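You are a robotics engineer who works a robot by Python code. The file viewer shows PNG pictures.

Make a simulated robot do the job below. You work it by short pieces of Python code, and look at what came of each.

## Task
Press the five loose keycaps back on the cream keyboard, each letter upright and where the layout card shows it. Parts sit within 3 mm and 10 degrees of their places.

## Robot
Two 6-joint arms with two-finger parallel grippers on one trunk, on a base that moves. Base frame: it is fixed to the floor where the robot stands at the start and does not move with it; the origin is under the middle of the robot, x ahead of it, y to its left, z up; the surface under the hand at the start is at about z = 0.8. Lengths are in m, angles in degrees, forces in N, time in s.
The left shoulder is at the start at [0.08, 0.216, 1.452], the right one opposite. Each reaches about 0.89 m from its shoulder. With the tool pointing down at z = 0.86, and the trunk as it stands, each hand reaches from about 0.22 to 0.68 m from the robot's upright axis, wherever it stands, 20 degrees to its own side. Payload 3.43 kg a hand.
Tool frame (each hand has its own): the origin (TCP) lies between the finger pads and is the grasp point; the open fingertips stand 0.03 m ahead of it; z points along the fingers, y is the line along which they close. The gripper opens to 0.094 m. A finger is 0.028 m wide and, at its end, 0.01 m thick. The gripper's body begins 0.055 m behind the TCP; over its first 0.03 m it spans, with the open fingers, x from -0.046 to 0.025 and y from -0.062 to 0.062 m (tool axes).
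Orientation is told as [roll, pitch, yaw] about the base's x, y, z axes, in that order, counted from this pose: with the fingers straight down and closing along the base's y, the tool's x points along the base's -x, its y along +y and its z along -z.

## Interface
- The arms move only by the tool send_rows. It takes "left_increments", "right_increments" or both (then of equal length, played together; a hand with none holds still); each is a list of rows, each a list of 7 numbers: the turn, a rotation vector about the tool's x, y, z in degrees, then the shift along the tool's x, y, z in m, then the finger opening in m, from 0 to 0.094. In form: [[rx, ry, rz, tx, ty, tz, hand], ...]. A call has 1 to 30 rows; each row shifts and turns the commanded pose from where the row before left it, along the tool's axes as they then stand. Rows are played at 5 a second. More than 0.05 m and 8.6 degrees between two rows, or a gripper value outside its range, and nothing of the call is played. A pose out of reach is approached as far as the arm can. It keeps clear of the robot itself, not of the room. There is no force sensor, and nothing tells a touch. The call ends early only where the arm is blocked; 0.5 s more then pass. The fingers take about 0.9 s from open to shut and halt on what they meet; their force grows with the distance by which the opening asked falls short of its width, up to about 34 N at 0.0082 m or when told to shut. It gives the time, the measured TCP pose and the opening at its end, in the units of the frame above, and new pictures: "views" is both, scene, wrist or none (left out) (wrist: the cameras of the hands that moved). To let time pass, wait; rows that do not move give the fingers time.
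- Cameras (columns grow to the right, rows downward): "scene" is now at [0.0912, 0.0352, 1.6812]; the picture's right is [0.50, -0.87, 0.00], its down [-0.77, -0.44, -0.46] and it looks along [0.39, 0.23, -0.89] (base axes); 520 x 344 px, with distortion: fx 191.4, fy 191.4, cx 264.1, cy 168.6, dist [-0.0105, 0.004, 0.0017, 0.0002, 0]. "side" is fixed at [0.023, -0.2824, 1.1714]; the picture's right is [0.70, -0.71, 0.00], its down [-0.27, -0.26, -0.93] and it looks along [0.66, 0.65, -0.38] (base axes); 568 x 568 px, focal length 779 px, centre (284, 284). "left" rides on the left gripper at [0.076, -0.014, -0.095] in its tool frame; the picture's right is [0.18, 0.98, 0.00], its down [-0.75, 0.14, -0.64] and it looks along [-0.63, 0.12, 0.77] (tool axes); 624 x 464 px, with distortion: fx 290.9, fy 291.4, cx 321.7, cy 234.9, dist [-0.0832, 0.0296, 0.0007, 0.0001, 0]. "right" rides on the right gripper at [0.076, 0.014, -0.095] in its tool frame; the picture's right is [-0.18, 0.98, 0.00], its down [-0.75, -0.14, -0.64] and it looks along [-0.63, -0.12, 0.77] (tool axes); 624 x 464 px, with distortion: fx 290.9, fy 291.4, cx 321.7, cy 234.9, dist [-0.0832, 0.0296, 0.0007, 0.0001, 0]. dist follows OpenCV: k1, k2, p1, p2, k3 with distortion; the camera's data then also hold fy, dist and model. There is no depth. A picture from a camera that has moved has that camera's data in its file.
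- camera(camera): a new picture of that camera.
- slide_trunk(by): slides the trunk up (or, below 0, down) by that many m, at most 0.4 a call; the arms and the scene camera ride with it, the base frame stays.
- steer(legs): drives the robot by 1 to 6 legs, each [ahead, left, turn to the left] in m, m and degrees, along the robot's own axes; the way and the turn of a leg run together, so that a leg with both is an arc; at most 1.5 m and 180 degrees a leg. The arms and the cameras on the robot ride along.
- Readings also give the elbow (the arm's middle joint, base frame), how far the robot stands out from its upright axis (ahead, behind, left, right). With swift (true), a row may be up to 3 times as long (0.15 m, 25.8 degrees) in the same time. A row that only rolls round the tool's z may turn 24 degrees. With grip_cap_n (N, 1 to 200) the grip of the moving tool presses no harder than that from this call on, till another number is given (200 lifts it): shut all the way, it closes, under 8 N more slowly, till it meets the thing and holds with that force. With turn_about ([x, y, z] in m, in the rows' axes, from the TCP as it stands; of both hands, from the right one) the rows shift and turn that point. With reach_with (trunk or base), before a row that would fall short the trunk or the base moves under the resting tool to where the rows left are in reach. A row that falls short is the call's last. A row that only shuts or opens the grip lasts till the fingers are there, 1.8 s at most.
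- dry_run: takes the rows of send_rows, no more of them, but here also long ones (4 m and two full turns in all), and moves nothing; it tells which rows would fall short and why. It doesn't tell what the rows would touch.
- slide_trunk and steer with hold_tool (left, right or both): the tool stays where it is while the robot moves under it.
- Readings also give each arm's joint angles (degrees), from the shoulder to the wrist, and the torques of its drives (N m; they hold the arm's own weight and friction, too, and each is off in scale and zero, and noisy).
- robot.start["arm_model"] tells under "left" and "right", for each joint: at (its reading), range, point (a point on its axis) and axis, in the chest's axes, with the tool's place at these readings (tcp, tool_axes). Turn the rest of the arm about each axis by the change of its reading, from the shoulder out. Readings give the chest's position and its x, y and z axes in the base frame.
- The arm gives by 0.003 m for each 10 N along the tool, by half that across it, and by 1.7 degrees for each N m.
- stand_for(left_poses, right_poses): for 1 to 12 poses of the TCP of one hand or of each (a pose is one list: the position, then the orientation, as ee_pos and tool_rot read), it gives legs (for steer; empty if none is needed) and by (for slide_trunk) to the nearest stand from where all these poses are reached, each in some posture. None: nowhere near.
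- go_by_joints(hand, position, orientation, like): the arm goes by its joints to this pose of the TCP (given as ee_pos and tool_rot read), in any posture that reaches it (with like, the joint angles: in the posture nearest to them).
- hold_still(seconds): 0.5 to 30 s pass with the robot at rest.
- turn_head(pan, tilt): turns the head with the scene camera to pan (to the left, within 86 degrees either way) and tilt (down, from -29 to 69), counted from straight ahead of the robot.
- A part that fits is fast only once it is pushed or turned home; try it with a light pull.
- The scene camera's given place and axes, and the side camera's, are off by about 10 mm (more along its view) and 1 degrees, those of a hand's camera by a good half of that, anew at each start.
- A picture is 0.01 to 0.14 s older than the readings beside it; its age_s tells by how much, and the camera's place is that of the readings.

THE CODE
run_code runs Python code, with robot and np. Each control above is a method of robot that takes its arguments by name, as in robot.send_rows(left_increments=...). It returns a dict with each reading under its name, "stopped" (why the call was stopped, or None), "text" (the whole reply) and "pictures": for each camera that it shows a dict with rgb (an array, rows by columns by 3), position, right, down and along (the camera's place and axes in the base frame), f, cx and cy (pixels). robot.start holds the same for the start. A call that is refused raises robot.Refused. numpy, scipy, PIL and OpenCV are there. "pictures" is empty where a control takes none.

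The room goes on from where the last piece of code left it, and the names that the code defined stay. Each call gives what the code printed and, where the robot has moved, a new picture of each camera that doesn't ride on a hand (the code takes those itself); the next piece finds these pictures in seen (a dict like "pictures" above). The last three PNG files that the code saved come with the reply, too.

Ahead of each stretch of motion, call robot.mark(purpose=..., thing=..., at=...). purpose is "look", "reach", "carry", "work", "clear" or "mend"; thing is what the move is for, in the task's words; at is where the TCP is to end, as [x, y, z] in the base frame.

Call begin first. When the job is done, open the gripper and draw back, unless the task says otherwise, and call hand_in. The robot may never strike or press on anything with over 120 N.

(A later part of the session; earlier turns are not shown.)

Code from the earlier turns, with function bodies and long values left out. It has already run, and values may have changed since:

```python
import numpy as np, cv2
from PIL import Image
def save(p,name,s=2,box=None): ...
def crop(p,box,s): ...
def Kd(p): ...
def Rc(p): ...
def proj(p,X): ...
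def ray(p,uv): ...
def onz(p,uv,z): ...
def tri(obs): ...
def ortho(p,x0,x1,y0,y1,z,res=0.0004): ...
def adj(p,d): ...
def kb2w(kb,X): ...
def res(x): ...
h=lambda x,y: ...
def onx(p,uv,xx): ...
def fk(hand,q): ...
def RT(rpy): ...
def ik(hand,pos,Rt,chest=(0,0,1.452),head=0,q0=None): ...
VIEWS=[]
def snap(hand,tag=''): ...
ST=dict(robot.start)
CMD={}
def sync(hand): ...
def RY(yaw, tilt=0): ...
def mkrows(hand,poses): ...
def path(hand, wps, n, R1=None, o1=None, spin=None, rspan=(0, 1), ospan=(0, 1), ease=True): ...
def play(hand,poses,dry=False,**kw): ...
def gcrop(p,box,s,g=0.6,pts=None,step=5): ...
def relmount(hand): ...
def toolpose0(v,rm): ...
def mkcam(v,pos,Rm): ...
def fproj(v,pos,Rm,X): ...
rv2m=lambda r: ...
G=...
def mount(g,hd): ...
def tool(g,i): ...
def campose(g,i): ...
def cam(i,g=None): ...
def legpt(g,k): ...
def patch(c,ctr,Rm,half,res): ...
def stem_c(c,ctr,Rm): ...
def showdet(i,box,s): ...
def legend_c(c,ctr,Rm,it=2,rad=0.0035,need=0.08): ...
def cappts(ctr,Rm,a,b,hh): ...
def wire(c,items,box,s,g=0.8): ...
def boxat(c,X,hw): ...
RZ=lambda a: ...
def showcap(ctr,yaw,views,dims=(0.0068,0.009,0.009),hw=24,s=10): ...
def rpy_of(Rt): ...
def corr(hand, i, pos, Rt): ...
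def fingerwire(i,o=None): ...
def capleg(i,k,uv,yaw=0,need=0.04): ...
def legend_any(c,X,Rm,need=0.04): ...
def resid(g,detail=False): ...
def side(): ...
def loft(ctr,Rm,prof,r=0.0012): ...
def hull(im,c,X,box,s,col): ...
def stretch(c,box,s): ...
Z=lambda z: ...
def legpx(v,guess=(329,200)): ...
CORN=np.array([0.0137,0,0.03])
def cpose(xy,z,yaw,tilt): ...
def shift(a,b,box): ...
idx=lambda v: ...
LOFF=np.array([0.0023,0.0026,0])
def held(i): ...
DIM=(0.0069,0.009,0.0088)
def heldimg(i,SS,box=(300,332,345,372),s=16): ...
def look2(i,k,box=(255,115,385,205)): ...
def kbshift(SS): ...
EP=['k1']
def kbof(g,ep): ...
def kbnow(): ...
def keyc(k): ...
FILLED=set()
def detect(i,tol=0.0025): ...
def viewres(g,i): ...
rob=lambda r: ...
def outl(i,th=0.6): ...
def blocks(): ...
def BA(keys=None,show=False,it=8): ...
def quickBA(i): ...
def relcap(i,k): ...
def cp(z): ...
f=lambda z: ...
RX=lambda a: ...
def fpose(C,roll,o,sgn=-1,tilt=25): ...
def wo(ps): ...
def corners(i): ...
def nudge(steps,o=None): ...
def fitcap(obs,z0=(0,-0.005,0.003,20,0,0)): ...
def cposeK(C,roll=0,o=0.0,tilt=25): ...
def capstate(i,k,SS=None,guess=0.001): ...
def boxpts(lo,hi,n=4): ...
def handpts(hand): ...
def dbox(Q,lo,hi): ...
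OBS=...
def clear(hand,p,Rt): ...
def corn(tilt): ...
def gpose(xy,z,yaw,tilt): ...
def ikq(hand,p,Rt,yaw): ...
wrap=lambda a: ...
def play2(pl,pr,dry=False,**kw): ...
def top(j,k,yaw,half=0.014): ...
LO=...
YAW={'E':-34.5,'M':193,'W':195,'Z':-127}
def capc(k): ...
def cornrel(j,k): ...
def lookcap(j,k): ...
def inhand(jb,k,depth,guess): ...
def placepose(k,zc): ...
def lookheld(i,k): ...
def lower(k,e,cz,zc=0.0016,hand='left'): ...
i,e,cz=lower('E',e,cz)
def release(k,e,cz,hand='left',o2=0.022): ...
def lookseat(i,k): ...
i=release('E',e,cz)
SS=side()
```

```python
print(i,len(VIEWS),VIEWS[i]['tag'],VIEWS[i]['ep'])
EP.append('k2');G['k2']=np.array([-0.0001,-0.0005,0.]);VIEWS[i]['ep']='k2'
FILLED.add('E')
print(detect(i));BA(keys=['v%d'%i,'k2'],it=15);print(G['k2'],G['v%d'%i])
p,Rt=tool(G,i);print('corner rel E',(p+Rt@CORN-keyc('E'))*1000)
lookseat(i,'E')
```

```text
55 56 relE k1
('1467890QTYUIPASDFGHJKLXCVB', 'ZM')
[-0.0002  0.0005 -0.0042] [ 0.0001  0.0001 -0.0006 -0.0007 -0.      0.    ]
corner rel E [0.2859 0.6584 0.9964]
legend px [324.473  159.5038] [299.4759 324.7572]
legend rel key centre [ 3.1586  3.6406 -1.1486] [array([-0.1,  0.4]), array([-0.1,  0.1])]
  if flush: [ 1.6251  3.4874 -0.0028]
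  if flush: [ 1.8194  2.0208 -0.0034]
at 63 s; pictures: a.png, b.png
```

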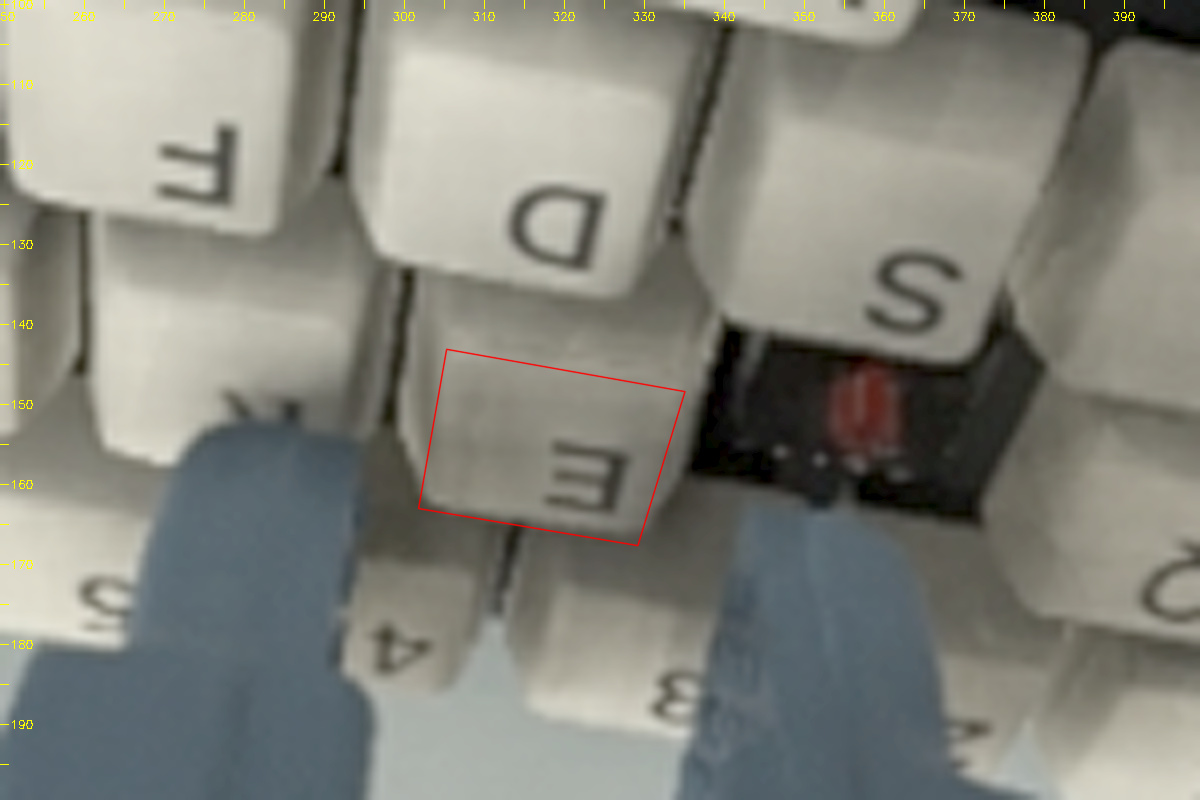

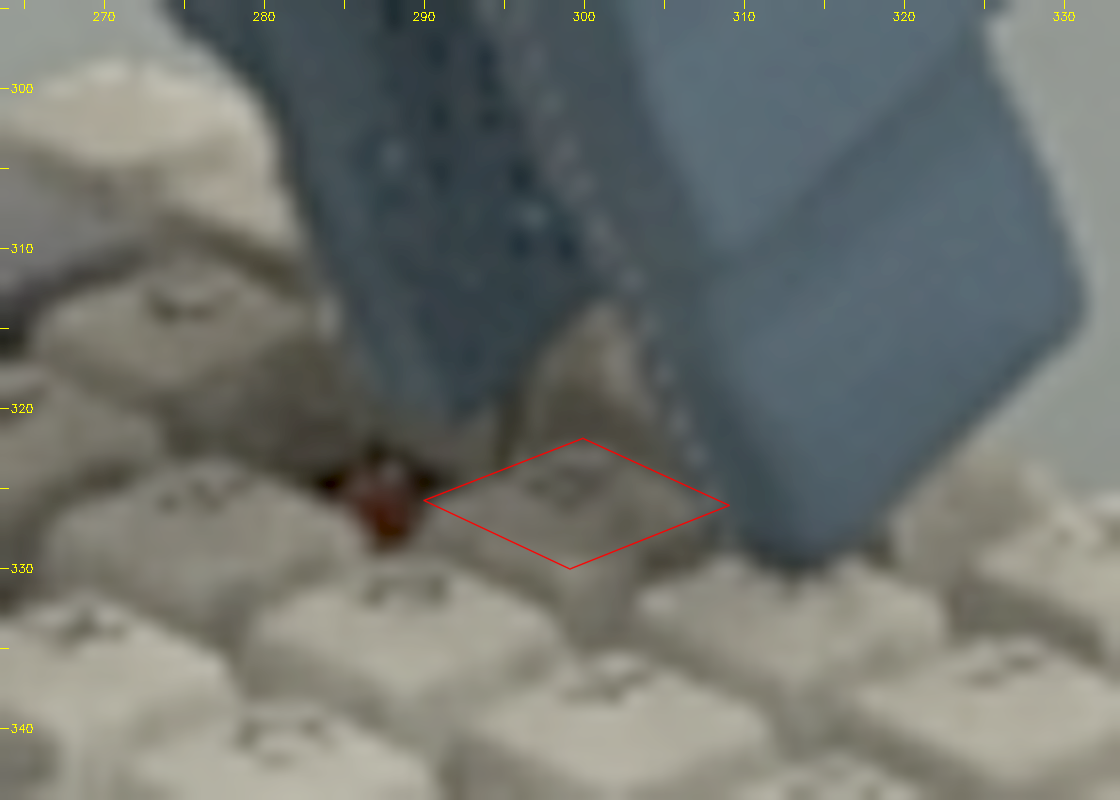

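```python
def press(k,i,depth=0.0045,hand='left'):
    pc,Rcm,o=CMD[hand];p,Rt=tool(G,i);e=p+Rt@CORN-keyc(k)
    base=pc-e   # commanded pose with the fingertip edge at the key's top centre
    robot.mark(purpose='work',thing=k+' keycap',at=(base-[0,0,depth]).tolist())
    z0=max(e[2],0.001)
    P=[(pc+[0,0,0.002],Rcm,o),(base+[0,0,z0+0.003],Rcm,0.0),(base+[0,0,z0+0.0031],Rcm,0.0),(base+[0,0,z0+0.003],Rcm,0.0),(base+[0,0,0.0015],Rcm,0.0),(base+[0,0,-0.001],Rcm,0.0),(base+[0,0,-0.003],Rcm,0.0),(base+[0,0,-depth],Rcm,0.0)]
    r=play(hand,P);return base
tq0=np.array(ST['left_joint torques']);print(tq0)
base=press('E',i)
v=snap('left','pressE');j=len(VIEWS)-1;print(detect(j));quickBA(j)
p,Rt=tool(G,j);print('corner rel E',(p+Rt@CORN-keyc('E'))*1000,'dtq',np.array(ST['left_joint torques'])-tq0)
SS=side();print(kbshift(SS))
u=proj(cam(0),keyc('E'))[0].astype(int);Rk=rv2m(kbnow()[3:]);it=[(cappts(keyc('E'),Rk,0.0068,0.0088,0.0086)[:4],(255,0,0))]
Image.fromarray(wire(cam(j),it,(250,100,400,200),8,0.6)).save('a.png')
Image.fromarray(wire(SS,it,(u[0]-35,u[1]-30,u[0]+35,u[1]+20),16,0.6)).save('b.png')
```

```text
[ 0.69  4.41  0.03  7.31 -0.2   0.35  0.01]
left t 64.2 stopped None pos [0.5356, 0.2092, 0.8633] rot [0.0, -23.4, -3.3] open 0.0002 | cmd [0.5366 0.208  0.8571] 
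   q [1.5, -11.8, 0.0, 103.0, -9.0, -69.6, 23.5] tq [0.72, 2.29, -0.02, 3.86, 0.16, -0.05, 0.04]
('12567890QRTYUIOPASDFGHJKLXCVB', 'ZM')
corner rel E [0.1805 0.7634 0.5453] dtq [ 0.03 -2.12 -0.05 -3.45  0.36 -0.4   0.03]
[(array([0.4736, 0.2523, 0.82  ]), array([ 0.    , -0.0003,  0.    ])), (array([ 0.4844, -0.0044,  0.82  ]), array([-0.0003,  0.    ,  0.    ]))]
at 64 s; pictures: scene, side, a.png, b.png
```

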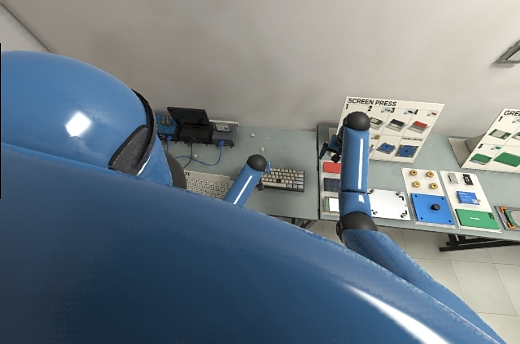

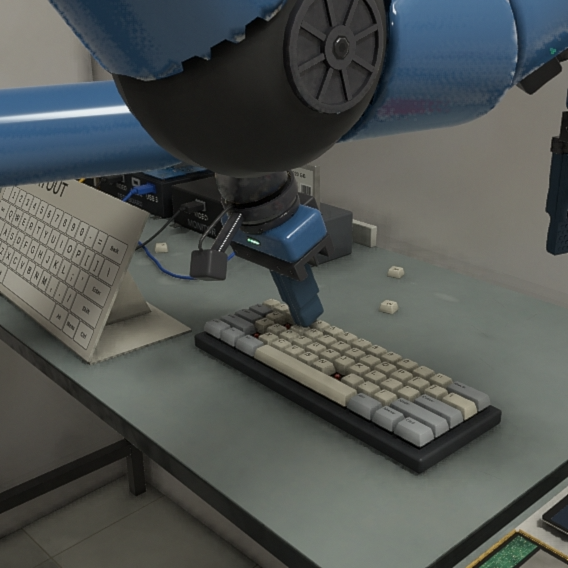

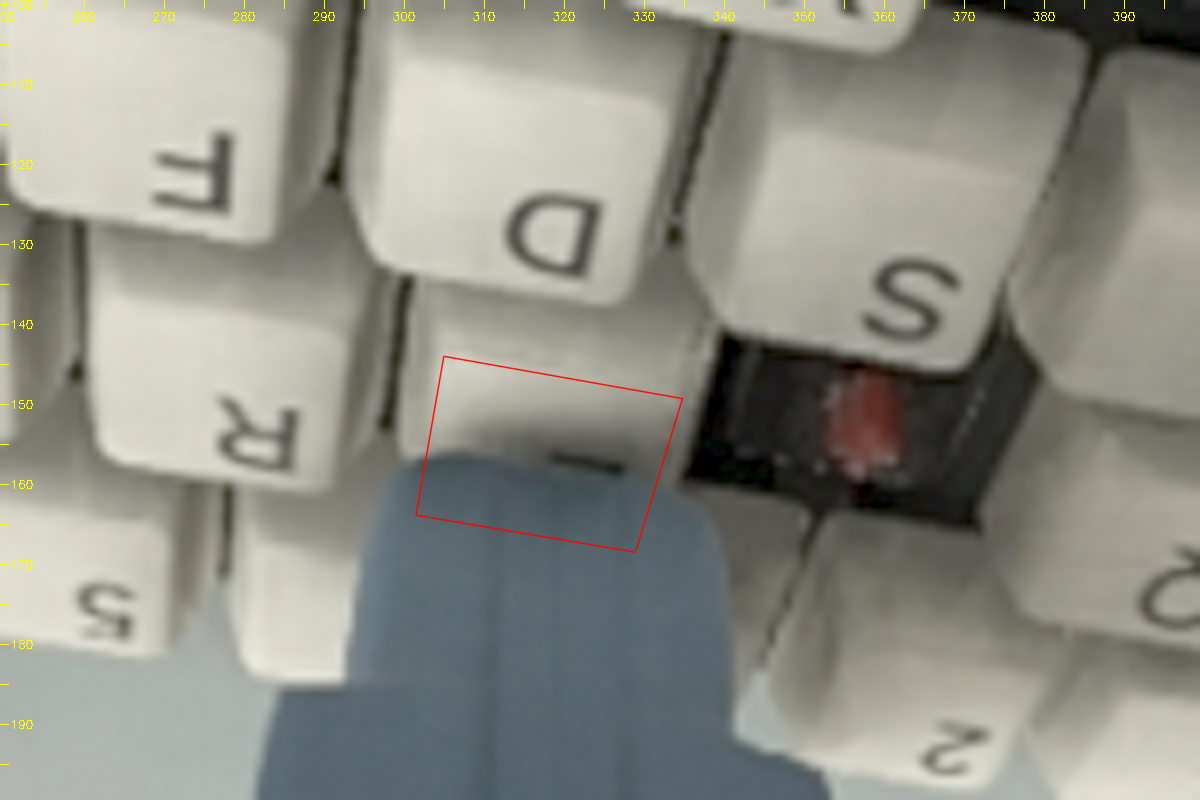

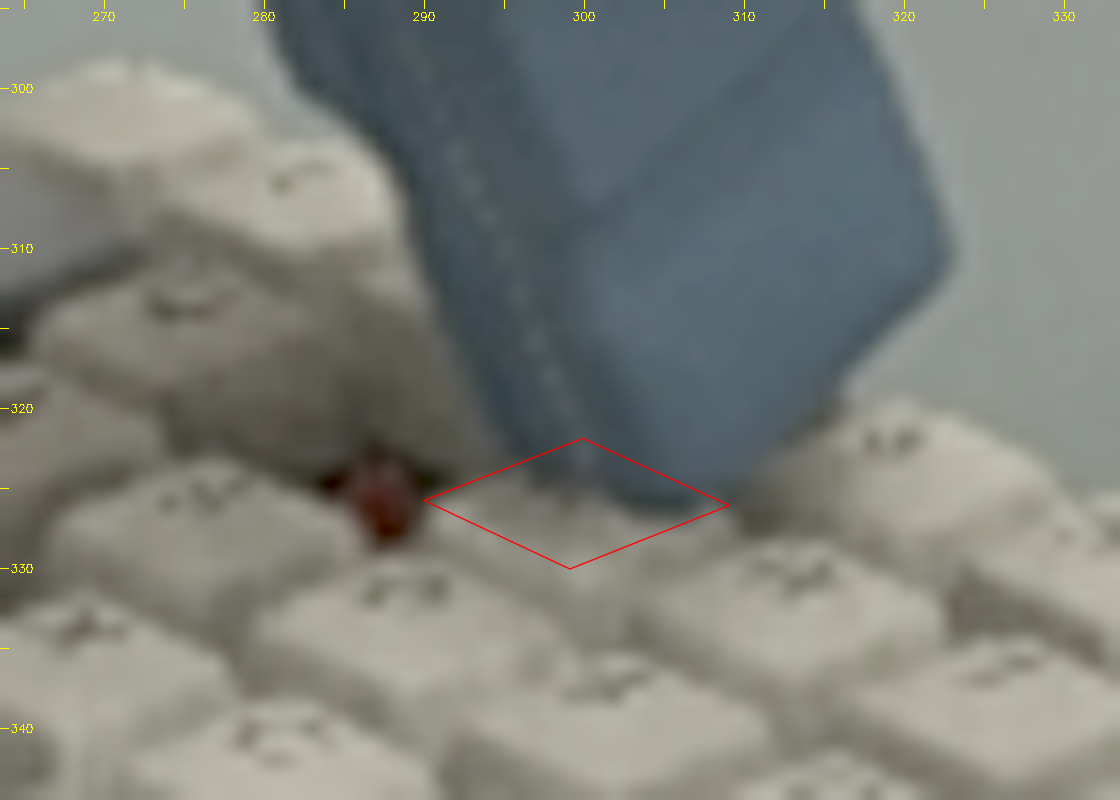

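```python
Zc=np.array([0.619,0.552,0.8083])
u=proj(cam(0),Zc)[0].astype(int);print(u)
S0=dict(cam(0))
Image.fromarray(gcrop(SS,(u[0]-50,u[1]-60,u[0]+60,u[1]+45),10,0.7)).save('a.png')
sc=seen['scene'];u2=proj(sc,Zc)[0].astype(int);print(u2,sc['position'])
Image.fromarray(gcrop(sc,(u2[0]-45,u2[1]-40,u2[0]+45,u2[1]+35),12,0.8)).save('b.png')
for yaw in (-37,53):
    for tl in (23,):
        p,Rt=gpose(Zc[:2],0.8045,yaw,tl);print(yaw,tl,p,clear('left',p,Rt),ikq('left',p,Rt,yaw))
for yaw in (86.5,176.5,-3.5,-93.5):
    for k in 'ZMW':
        p,Rt=gpose(keyc(k)[:2],0.831,yaw,23);print(k,yaw,clear('left',p,Rt),ikq('left',p,Rt,yaw))
print([ (v['hand'],v['tag']) for v in VIEWS])
```

```text
[160 247]
[195 157] [0.1297 0.1662 1.6726]
-37 23 [0.6197 0.5515 0.8375] ('plug2', 9) (array([ 63.8264,  15.6172,   0.    ,  66.8024,  22.6879, -76.8562, -78.2137]), np.float64(7.080973100447572e-10), array([0.3085, 0.4129, 1.1047]))
53 23 [0.6195 0.5527 0.8375] ('plug2', 7) (array([ 49.6815,   8.08  ,   0.    ,  77.0129, -12.433 , -65.4587,  33.2853]), np.float64(6.170413961553557e-11), array([0.2829, 0.3667, 1.0901]))
Z 86.5 ('card', 68) (array([  -4.5442,   -2.272 ,    0.    ,   93.976 ,  -20.692 , -102.1113,  115.2653]), np.float64(1.1234870179705764e-09), array([0.2216, 0.3208, 1.0801]))
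M 86.5 ('card', 183) (array([ -18.9956,    8.3735,    0.    ,   81.448 ,  -17.4167, -105.0767,  129.9468]), np.float64(1.7312708599699238e-11), array([0.2646, 0.2686, 1.0906]))
W 86.5 ('card', 81) (array([  -2.5114,    3.5324,    0.    ,   87.4214,  -20.974 , -100.6873,  113.5999]), np.float64(1.0640402021821838e-10), array([0.2539, 0.3036, 1.0843]))
Z 176.5 ('card', 46) (array([  11.4168,    5.4671,    0.    ,   85.088 ,    5.0004, -113.06  , -167.1235]), np.float64(6.884676517590333e-12), array([0.2711, 0.3137, 1.0865]))
M 176.5 ('card', 147) (array([  -3.8043,   11.824 ,    0.    ,   76.9063,   10.8519, -109.1385, -151.2291]), np.float64(4.1569698139226296e-12), array([0.2974, 0.2764, 1.0966]))
W 176.5 ('card', 81) (array([  11.8133,   11.9035,    0.    ,   76.7967,    4.7727, -111.2456, -167.7206]), np.float64(2.0478767143421915e-12), array([0.3095, 0.304 , 1.0968]))
Z -3.5 ('card', 29) (array([  3.5202, -18.7104,   0.    , 108.8994,  -8.1335, -68.6289,  21.2547]), np.float64(6.705940004824379e-14), array([0.1276, 0.3646, 1.0885]))
M -3.5 ('card', 142) (array([-17.9467,  -9.5313,   0.    , 101.2326, -15.4702, -74.5588,  43.0804]), np.float64(1.0609921715512115e-08), array([0.1855, 0.3491, 1.0802]))
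W -3.5 ('card', 53) (array([  5.2342, -12.7989,   0.    , 104.1522,  -7.4013, -69.5508,  19.2684]), np.float64(2.7400706964386683e-08), array([0.1611, 0.3488, 1.0821]))
Z -93.5 ('card', 23) (array([ 23.1425,  -8.4641,   0.    , 100.2301,  23.0118, -91.6063, -89.2037]), np.float64(2.199737809786841e-08), array([0.1855, 0.3336, 1.0798]))
M -93.5 ('card', 65) (array([  2.3476,  -5.2228,   0.    ,  97.0541,  21.5542, -83.7117, -69.9451]), np.float64(3.3350863181094494e-09), array([0.2057, 0.331 , 1.0794]))
W -93.5 ('card', 53) (array([ 22.3176,  -2.4563,   0.    ,  94.1751,  23.0051, -91.2407, -88.4629]), np.float64(1.5121311132881031e-09), array([0.2236, 0.3309, 1.08  ]))
[('side', 'start'), ('left', 'start'), ('right', 'start'), ('left', 'steered'), ('right', 'steered'), ('left', 'lowered'), ('right', 'lowered'), ('right', 'toN1'), ('right', 'toN2'), ('right', 'atN'), ('right', 'gripN'), ('right', 'hoverN'), ('right', 'atN2'), ('right', 'gripN2'), ('right', 'liftN'), ('right', 'atN3'), ('side', 'N2'), ('right', 'gripN3'), ('right', 'liftN3'), ('right', 'liftN3b'), ('right', 'top'), ('right', 'atN4'), ('right', 'gripN4'), ('right', 'liftN4'), ('right', 'aboveN5'), ('right', 'atN5'), ('right', 'gripN5'), ('right', 'gripN5b'), ('right', 'liftN5'), ('right', 'atN6'), ('right', 'gripN6'), ('right', 'liftN6'), ('right', 'atN7'), ('right', 'gripN7'), ('right', 'liftN7'), ('right', 'liftN7b'), ('right', 'hoverN7'), ('right', 'lowN'), ('right', 'lowN2'), ('right', 'relN'), ('right', 'mendN1'), ('right', 'mendN2'), ('right', 'mendN3'), ('right', 'mendN4'), ('right', 'mendN5'), ('right', 'pressN'), ('right', 'pressN2'), ('right', 'offN'), ('left', 'toE1'), ('left', 'toE2'), ('left', 'atE'), ('left', 'gripE'), ('left', 'liftE'), ('left', 'hoverE'), ('left', 'lowE'), ('left', 'relE'),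 ('left', 'pressE')]
at 64 s; pictures: a.png, b.png
```

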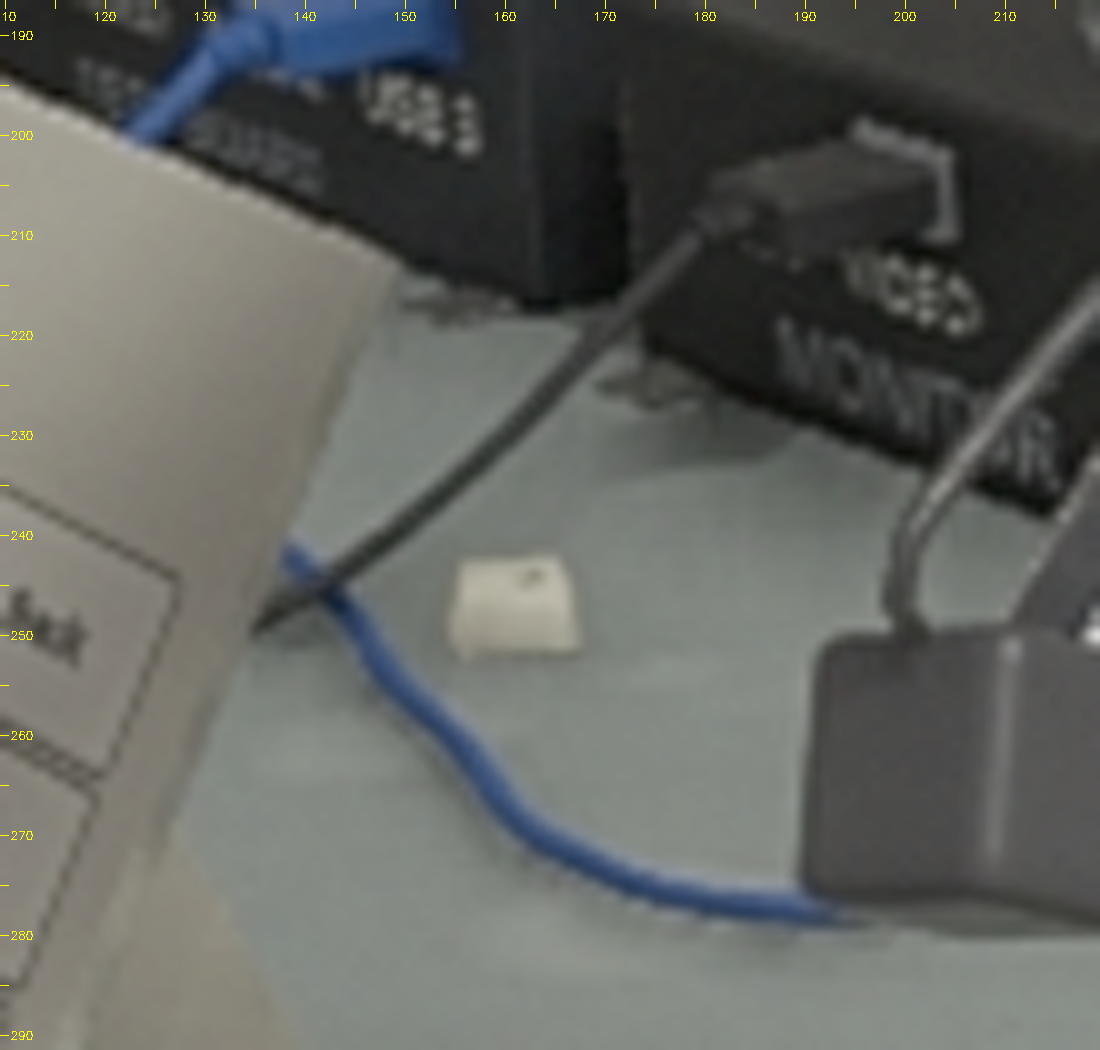

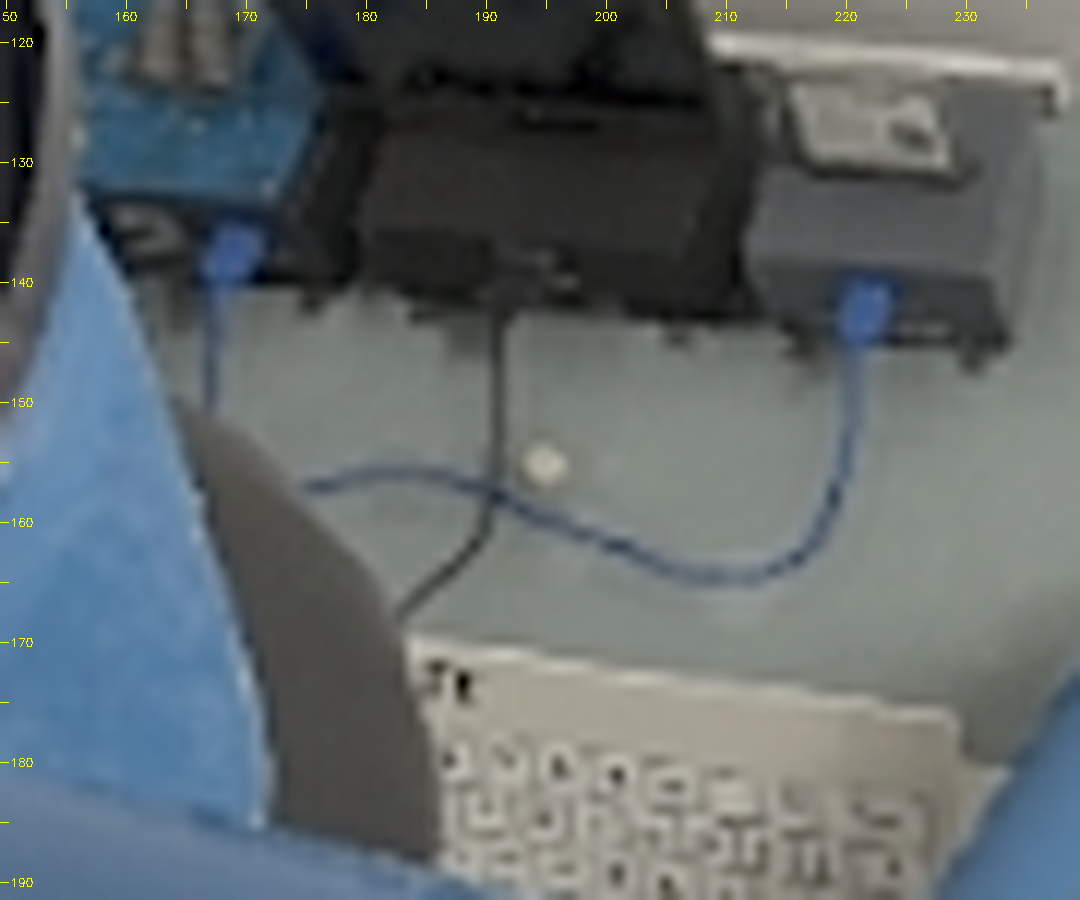

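```python
Zs=onz(cam(0),[160.7,244.3],0.8083)[0];print('Z by side',Zs)
Zsc=onz(sc,[194.8,155.2],0.805)[0];print('Z by scene',Zsc)
# check on M and W caps
for k in 'MW':print(k,capc(k),proj(sc,capc(k)-[0,0,0.003]),proj(cam(0),capc(k)))
Image.fromarray(gcrop(sc,(230,120,290,165),16,0.8,pts=[proj(sc,capc(k)-[0,0,0.003])[0] for k in 'MW'])).save('a.png')
b=(u[0]-15,u[1]-12,u[0]+15,u[1]+12)
Image.fromarray(wire(SS,[(cappts(Zs,RZ(-127),*DIM),(255,0,0))],b,30,0.8)).save('b.png')
sp=np.array([[180,208.5],[170,219.5],[160,230.5],[150,239],[142.5,245],[135,249]])
cp=np.array([[191.2,143],[191,150],[190.8,157.5],[190,161.5]])
dz=proj(sc,Zs-[0,0,0.003])[0]-[194.8,155.2];print(dz)
R_=ray(sc,cp+dz);n=np.cross(R_[0],R_[2])
for q in sp:
    r=ray(cam(0),q)[0];t=(sc['position']-cam(0)['position'])@n/(r@n);X=cam(0)['position']+t*r;print(q,X,proj(sc,X)[0]-dz)
```

```text
Z by side [0.6261 0.5618 0.8083]
Z by scene [0.6336 0.5622 0.805 ]
M [0.6818 0.2081 0.8083] [[262.0918 150.6075]] [[388.3938 302.4662]]
W [0.7741 0.2676 0.8083] [[252.4805 136.143 ]] [[395.7488 268.5376]]
[-0.261   1.1973]
[180.  208.5] [0.6765 0.5791 0.8455] [191.2058 142.7907]
[170.  219.5] [0.6579 0.5796 0.8332] [191.0871 147.0621]
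[160.  230.5] [0.6397 0.5801 0.8211] [190.9711 151.2592]
[150. 239.] [0.6208 0.5788 0.8134] [190.8651 155.121 ]
[142.5 245. ] [0.6067 0.5776 0.8084] [190.788  157.9411]
[135. 249.] [0.5922 0.5751 0.8069] [190.7175 160.5279]
at 64 s; pictures: a.png, b.png
```

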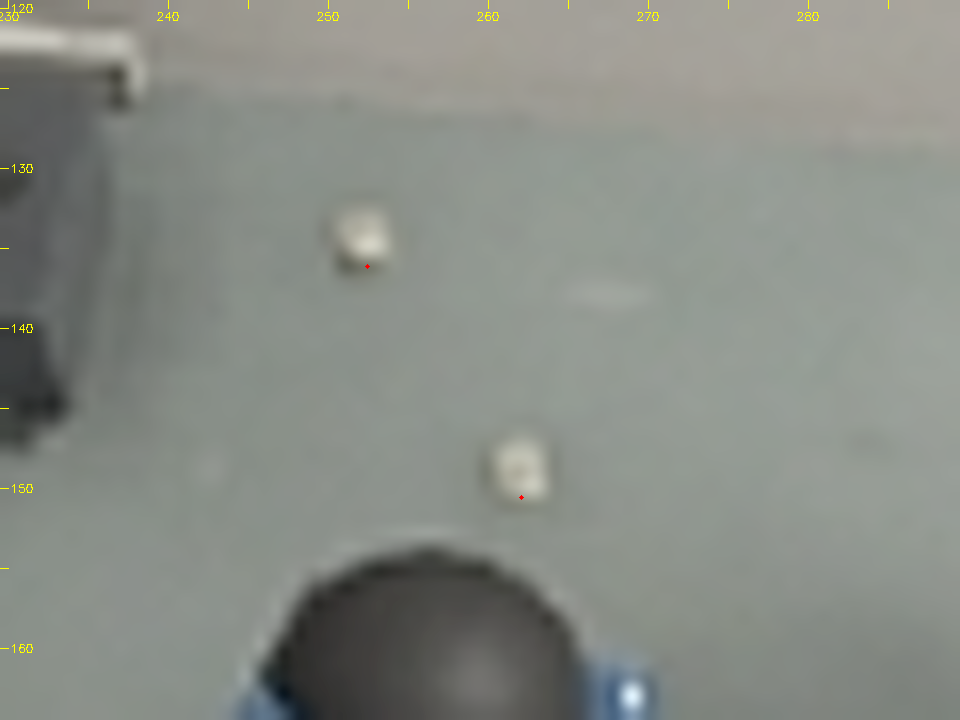

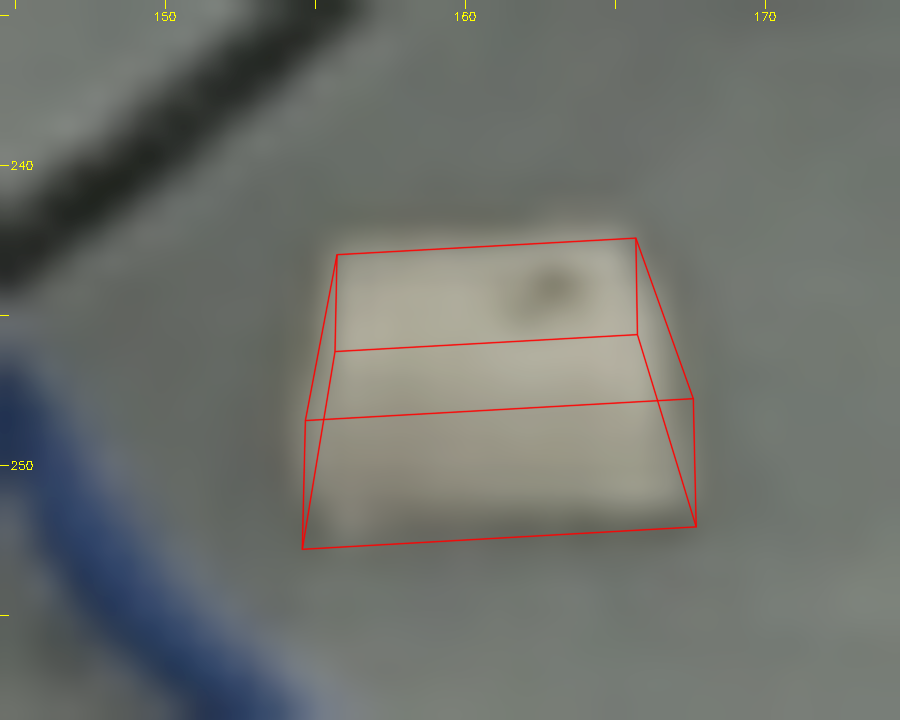

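```python
Zc=np.array([0.625,0.561,0.8083])
sv=[x.copy() if hasattr(x,'copy') else x for x in CMD['left']]
fw=RZ(-37)@[1,0,0]
ph,Rh=gpose(Zc[:2]+0.010*fw[:2],0.8083+0.045,-37,23);print(ph)
P=path('left',[CMD['left'][0]+[0,0,0.11],(0.64,0.33,0.95),ph+[0,0,0.06],ph],14,Rh,0.024,rspan=(0.12,0.9),ospan=(0.3,0.7))
for p,Rt,o in P:print(np.round(p,3),clear('left',p,Rt),np.round(rpy_of(Rt),1))
play('left',P,dry=True)
```

```text
[0.6337 0.5544 0.8863]
[0.537 0.208 0.863] ('card', 67) [ -0.1 -23.2  -3.2]
[0.539 0.21  0.88 ] ('card', 66) [ -0.1 -23.2  -3.3]
[0.547 0.222 0.905] ('card', 70) [ -0.1 -23.2  -4.5]
[0.563 0.25  0.927] ('card', 57) [ -0.1 -23.2  -7.3]
[0.579 0.285 0.938] ('card', 32) [ -0.1 -23.1 -11.3]
[0.594 0.323 0.943] ('card', 37) [ -0.1 -23.1 -15.4]
[0.606 0.362 0.944] ('card', 42) [ -0.  -23.1 -19.5]
[0.616 0.401 0.942] ('card', 45) [ -0.  -23.1 -23.7]
[0.623 0.441 0.938] ('card', 45) [ -0.  -23.1 -27.8]
[0.629 0.481 0.931] ('card', 44) [ -0.  -23.  -31.9]
[0.633 0.518 0.92 ] ('card', 41) [ -0.  -23.  -35.1]
[0.634 0.544 0.906] ('card', 36) [ -0.  -23.  -36.7]
[0.634 0.554 0.892] ('plug2', 25) [  0. -23. -37.]
[0.634 0.554 0.886] ('plug2', 20) [  0. -23. -37.]
every row is in reach
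at 64 s; pictures: scene, side
```

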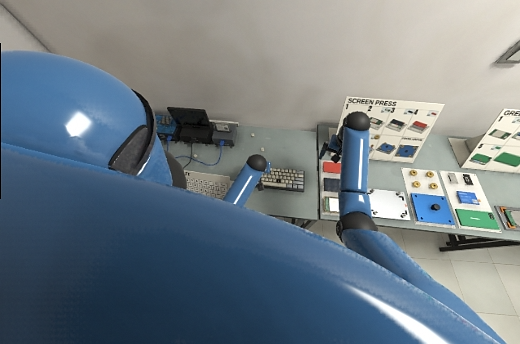

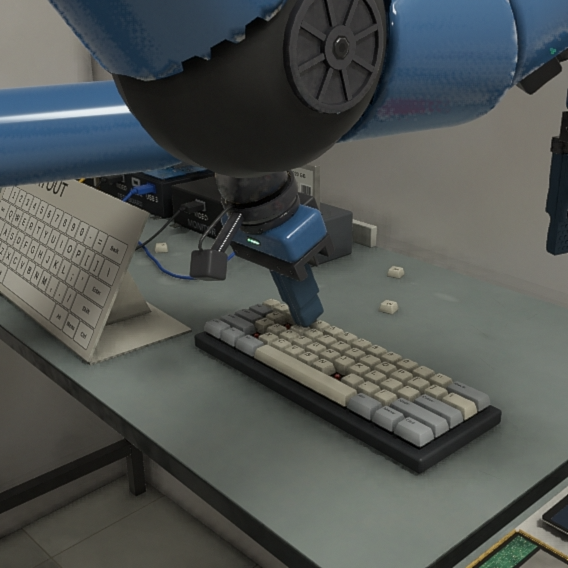

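```python
pc,Rcm,o=CMD['left']
robot.mark(purpose='work',thing='E keycap',at=(pc-[0,0,0.001]).tolist())
r=play('left',[(pc-[0,0,0.001],Rcm,0.0)])
if r['stopped']:
    sync('left')
else:
    robot.mark(purpose='reach',thing='Z keycap',at=ph.tolist())
    P=path('left',[CMD['left'][0]+[0,0,0.125],(0.64,0.33,0.955),ph+[0,0,0.06],ph],14,Rh,0.024,rspan=(0.12,0.9),ospan=(0.3,0.7))
    play('left',P)
    v=snap('left','toZ');j=len(VIEWS)-1
    save(v,'a.png',2)
    SS=side();print(kbshift(SS))
    u=proj(cam(0),keyc('E'))[0].astype(int);Rk=rv2m(kbnow()[3:]);it=[(cappts(keyc(k),Rk,0.0068,0.0088,0.0086)[:4],(255,0,0)) for k in 'ERD']
    Image.fromarray(wire(SS,it,(u[0]-35,u[1]-30,u[0]+35,u[1]+20),16,0.8)).save('b.png')
```

```text
left t 64.5 stopped None pos [0.5347, 0.207, 0.8621] rot [0.0, -23.4, -3.3] open 0.0002 | cmd [0.5366 0.208  0.8561] 
   q [1.5, -11.9, 0.0, 103.0, -9.0, -69.5, 23.5] tq [-0.42, 0.26, -0.01, 3.34, 0.45, -0.48, 0.09]
left t 67.7 stopped None pos [0.6323, 0.5536, 0.8865] rot [-0.2, -23.0, -36.8] open 0.0244 | cmd [0.6337 0.5544 0.8863] 
   q [63.2, 16.3, 0.0, 74.9, 22.1, -84.8, -74.1] tq [0.31, 12.65, -0.02, 7.35, 0.17, 0.09, 0.09]
[(array([0.4736, 0.2523, 0.82  ]), array([ 0.0003, -0.0003,  0.    ])), (array([ 0.4844, -0.0044,  0.82  ]), array([-0.0003,  0.    ,  0.    ]))]
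at 68 s; pictures: scene, side, a.png, b.png
```

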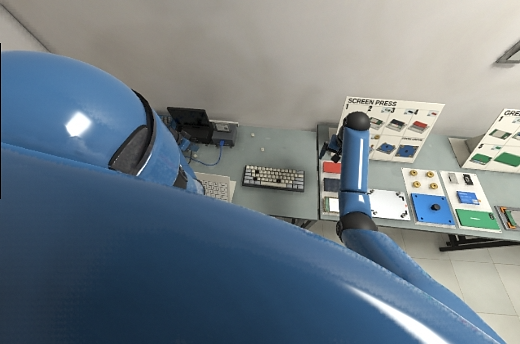

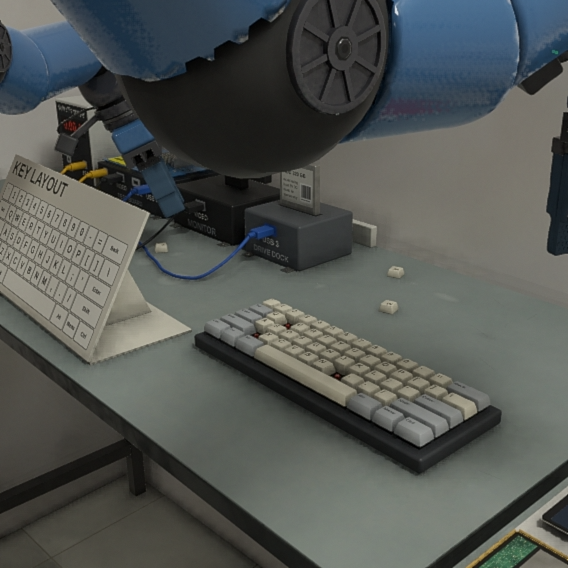

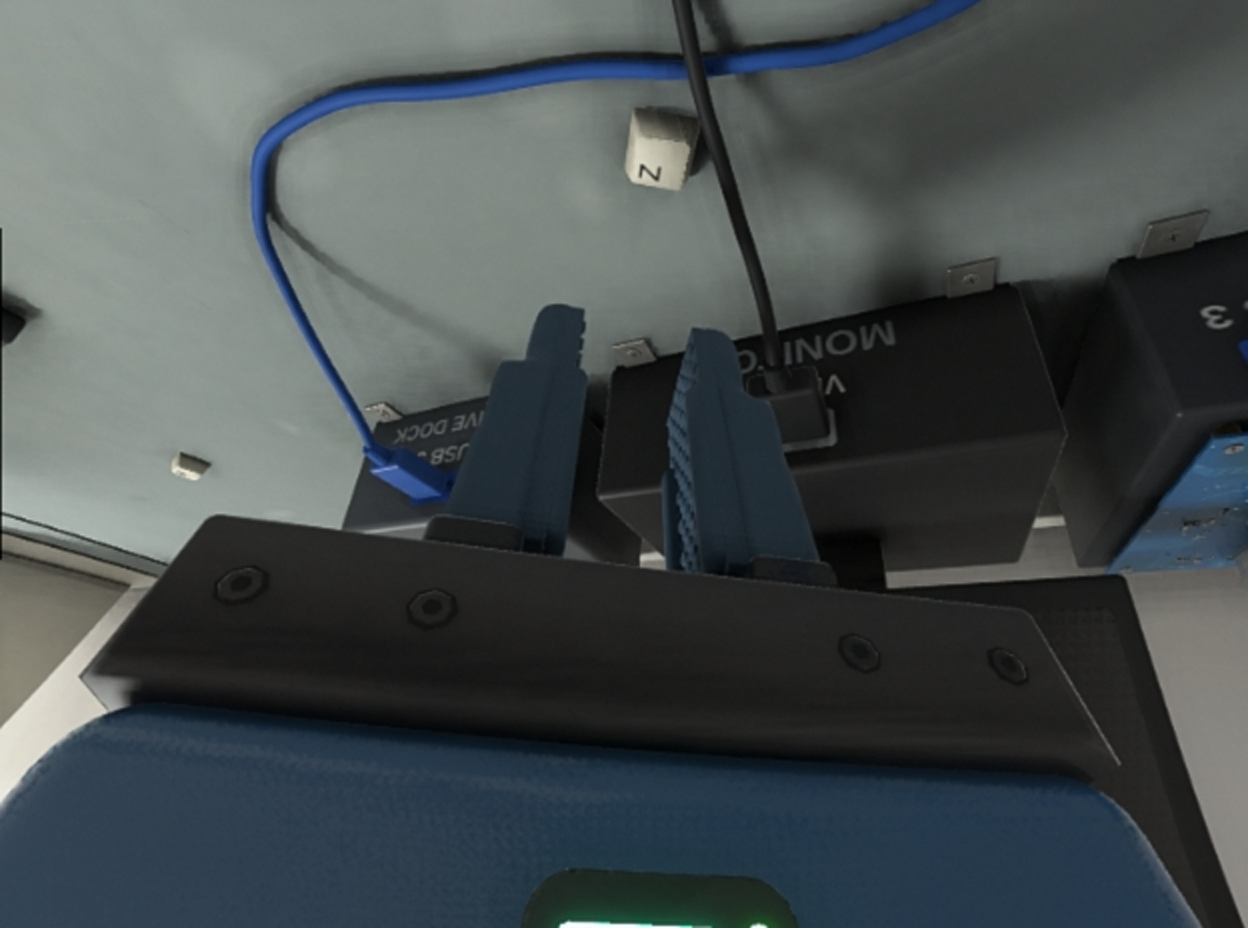

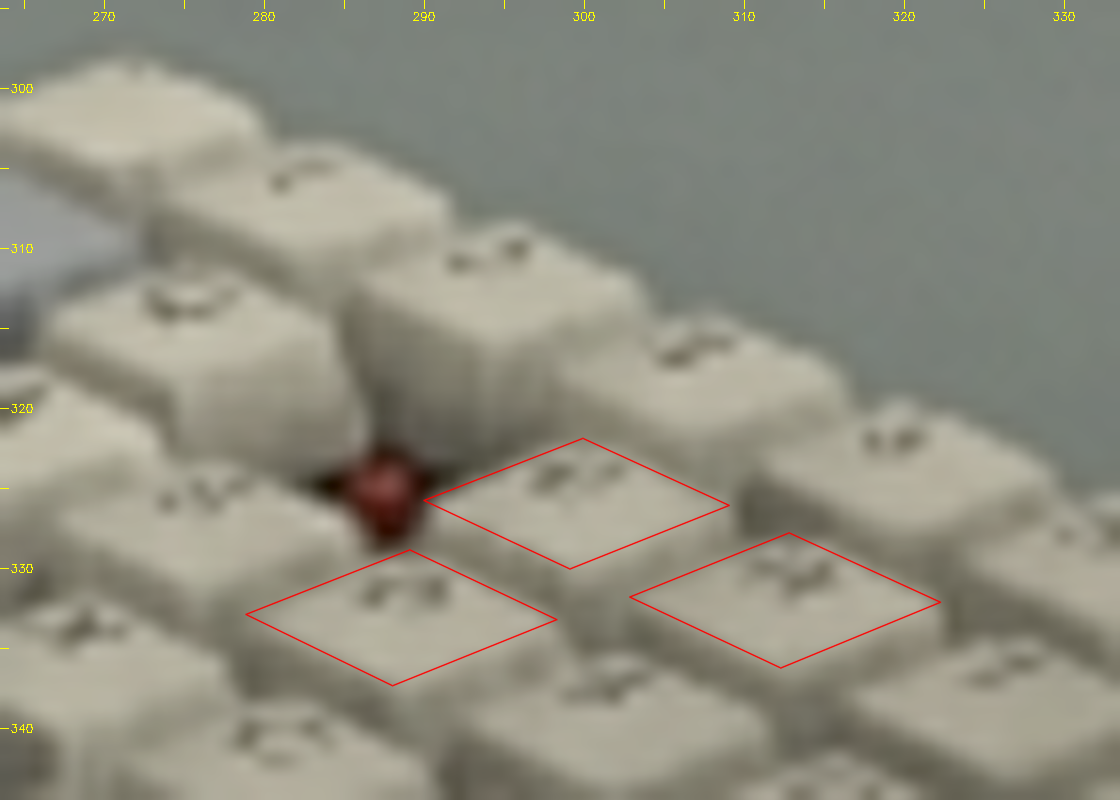

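```python
VIEWS[j].setdefault('ep',EP[-1]);VIEWS[j].setdefault('caps',{})
capleg(j,'Z',(325,86.5))
print(G['cZ'])
print(LOFF,DIM)
ims=[]
for yaw in (-122,-127,-132):
    a=top(j,'Z',yaw);a=np.ascontiguousarray(a);n=a.shape[0]
    if a.ndim==2:a=np.dstack([a]*3)
    a=np.ascontiguousarray(np.clip(a,0,255).astype(np.uint8))
    for d in(-100,100):
        cv2.line(a,(n//2+d,0),(n//2+d,n),(255,0,0),1);cv2.line(a,(0,n//2+d),(n,n//2+d),(255,0,0),1)
    ims.append(a)
Image.fromarray(np.hstack(ims)).save('a.png')
Image.fromarray(wire(cam(j),[(cappts(capc('Z'),RZ(YAW['Z']),*DIM),(255,0,0))],(295,20,395,120),11,0.6)).save('b.png')
print(capc('Z'))
```

```text
57 Z (array([324.8367,  86.0335]), array([0.6258, 0.5575, 0.8083]))
[0.6258 0.5575]
[0.0023 0.0026 0.    ] (0.0069, 0.009, 0.0088)
[0.6247 0.5611 0.8083]
at 68 s; pictures: a.png, b.png
```

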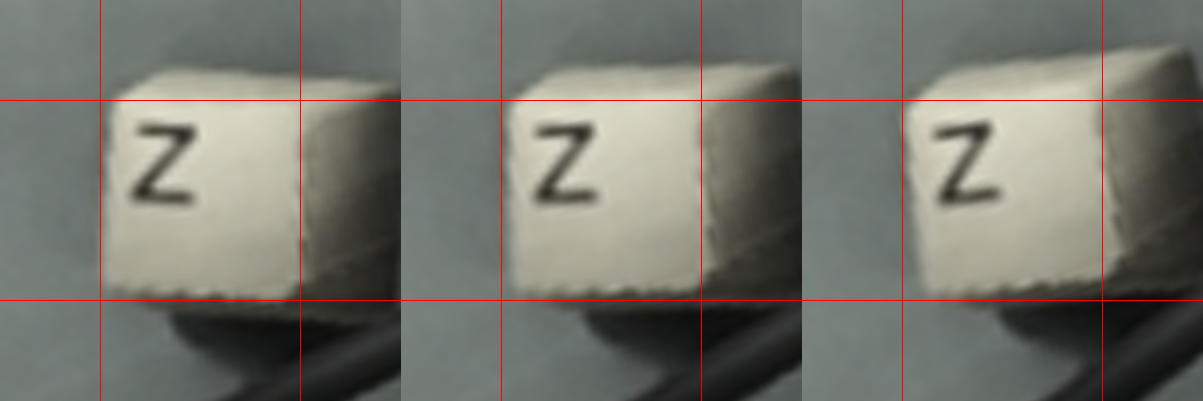

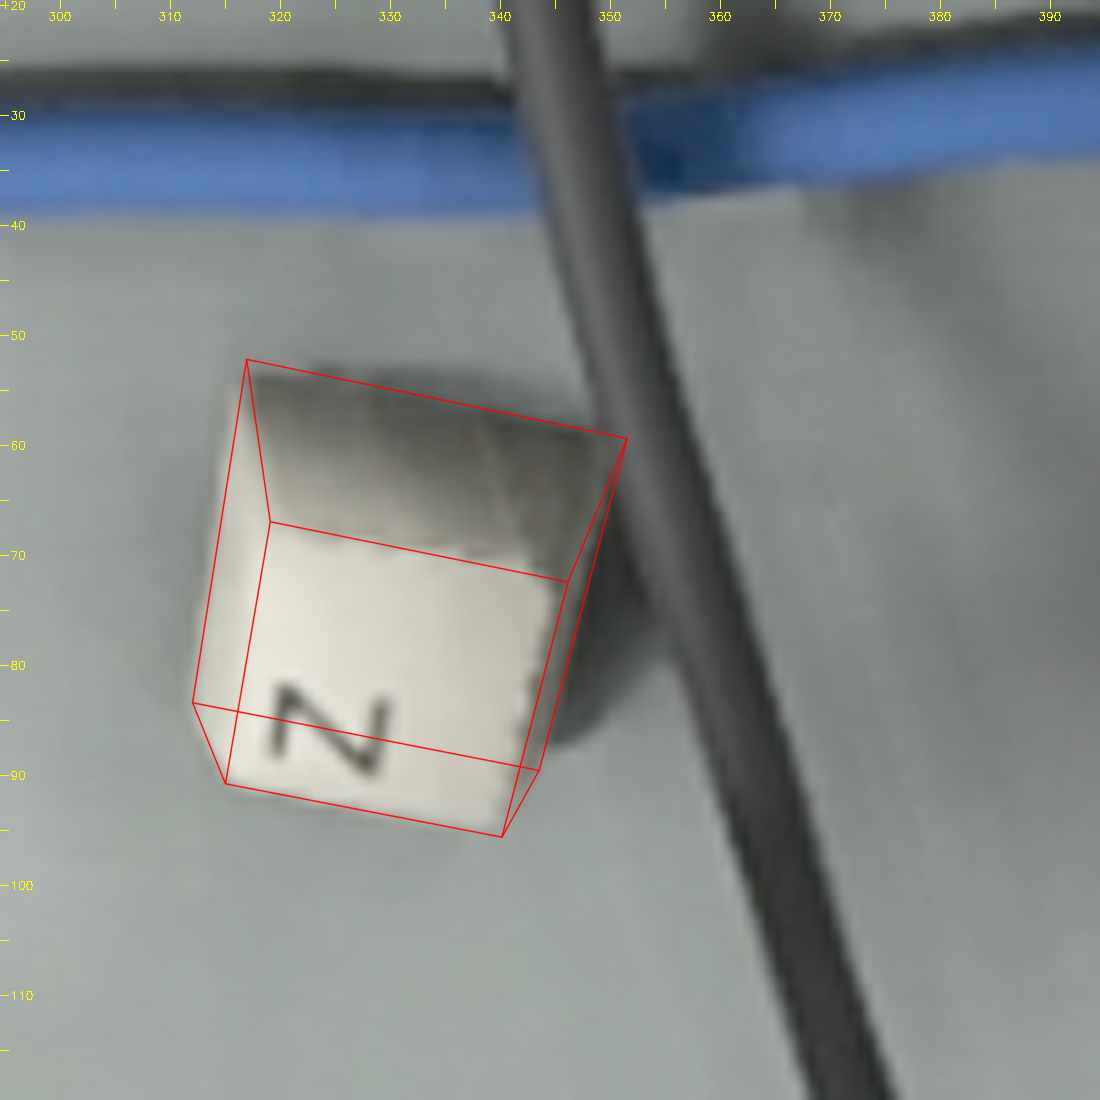

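```python
YAW['Z']=-124.;LO['Z']=np.array([0.0021,0.0028,0])
Zc=capc('Z');print(Zc)
c=cam(j);g=c['rgb'].astype(float).mean(2)
hp=np.array([(340.8,0),(344.2,20),(346.5,30),(351.5,50),(356.5,70),(362.3,90),(368,110),(371.5,120),(380,145),(385,170),(386.5,183)])
du=proj(cam(0),Zc)[0]-[160.7,244.3];print(du)
CAB=[]
for q in [[180,208.5],[175,214],[170,219.5],[165,225],[160,230.5],[155,235],[150,239],[142.5,245],[135,249]]:
    r=ray(cam(0),np.array(q)+du)[0];ts=np.linspace(0.95,1.25,600);X=cam(0)['position']+ts[:,None]*r;uv=proj(c,X)
    d=uv[:,0]-np.interp(uv[:,1],hp[:,1],hp[:,0]);k=np.argmin(abs(d));e=RZ(-34).T@(X[k]-Zc)
    CAB.append(X[k]);print(q,np.round(X[k],4),np.round(uv[k],1),'fwd,lat,z rel cap top',np.round(e*1000,1))
CAB=np.array(CAB)
b=(135,195,215,260)
p,Rt=tool(G,j);print(p,rpy_of(Rt));cornrel(j,'Z')
Image.fromarray(wire(SS,fingerwire(j),(110,150,215,260),9,0.7)).save('a.png')
```

```text
[0.6246 0.5608 0.8083]
[-0.4031  0.3802]
[180, 208.5] [0.6727 0.5752 0.8465] [386.8 186.8] fwd,lat,z rel cap top [31.8 38.8 38.2]
[175, 214] [0.6643 0.5765 0.84  ] [384.2 167.8] fwd,lat,z rel cap top [24.1 35.2 31.7]
[170, 219.5] [0.6555 0.5774 0.8337] [380.4 148. ] fwd,lat,z rel cap top [16.4 31.  25.3]
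[165, 225] [0.6462 0.5773 0.8277] [374.4 127.6] fwd,lat,z rel cap top [ 8.7 25.7 19.4]
[160, 230.5] [0.6366 0.5768 0.822 ] [367.  106.3] fwd,lat,z rel cap top [ 1.  19.9 13.7]
[155, 235] [0.6279 0.5773 0.8174] [361.6  86.1] fwd,lat,z rel cap top [-6.5 15.5  9. ]
[150, 239] [0.6191 0.5774 0.8136] [355.2  65.9] fwd,lat,z rel cap top [-13.9  10.6   5.3]
[142.5, 245] [0.6065 0.5785 0.8077] [347.   33.4] fwd,lat,z rel cap top [-24.9   4.5  -0.6]
[135, 249] [0.595  0.5804 0.8043] [340.6   1.8] fwd,lat,z rel cap top [-35.5  -0.4  -4. ]
[0.6325 0.5541 0.8859] [ -0.1688 -22.9472 -36.8508]
corner rel cap top (cap axes) mm [ 1.21  9.35 44.58] tool rpy [ -0.2 -22.9 -36.9]
at 68 s; pictures: a.png
```

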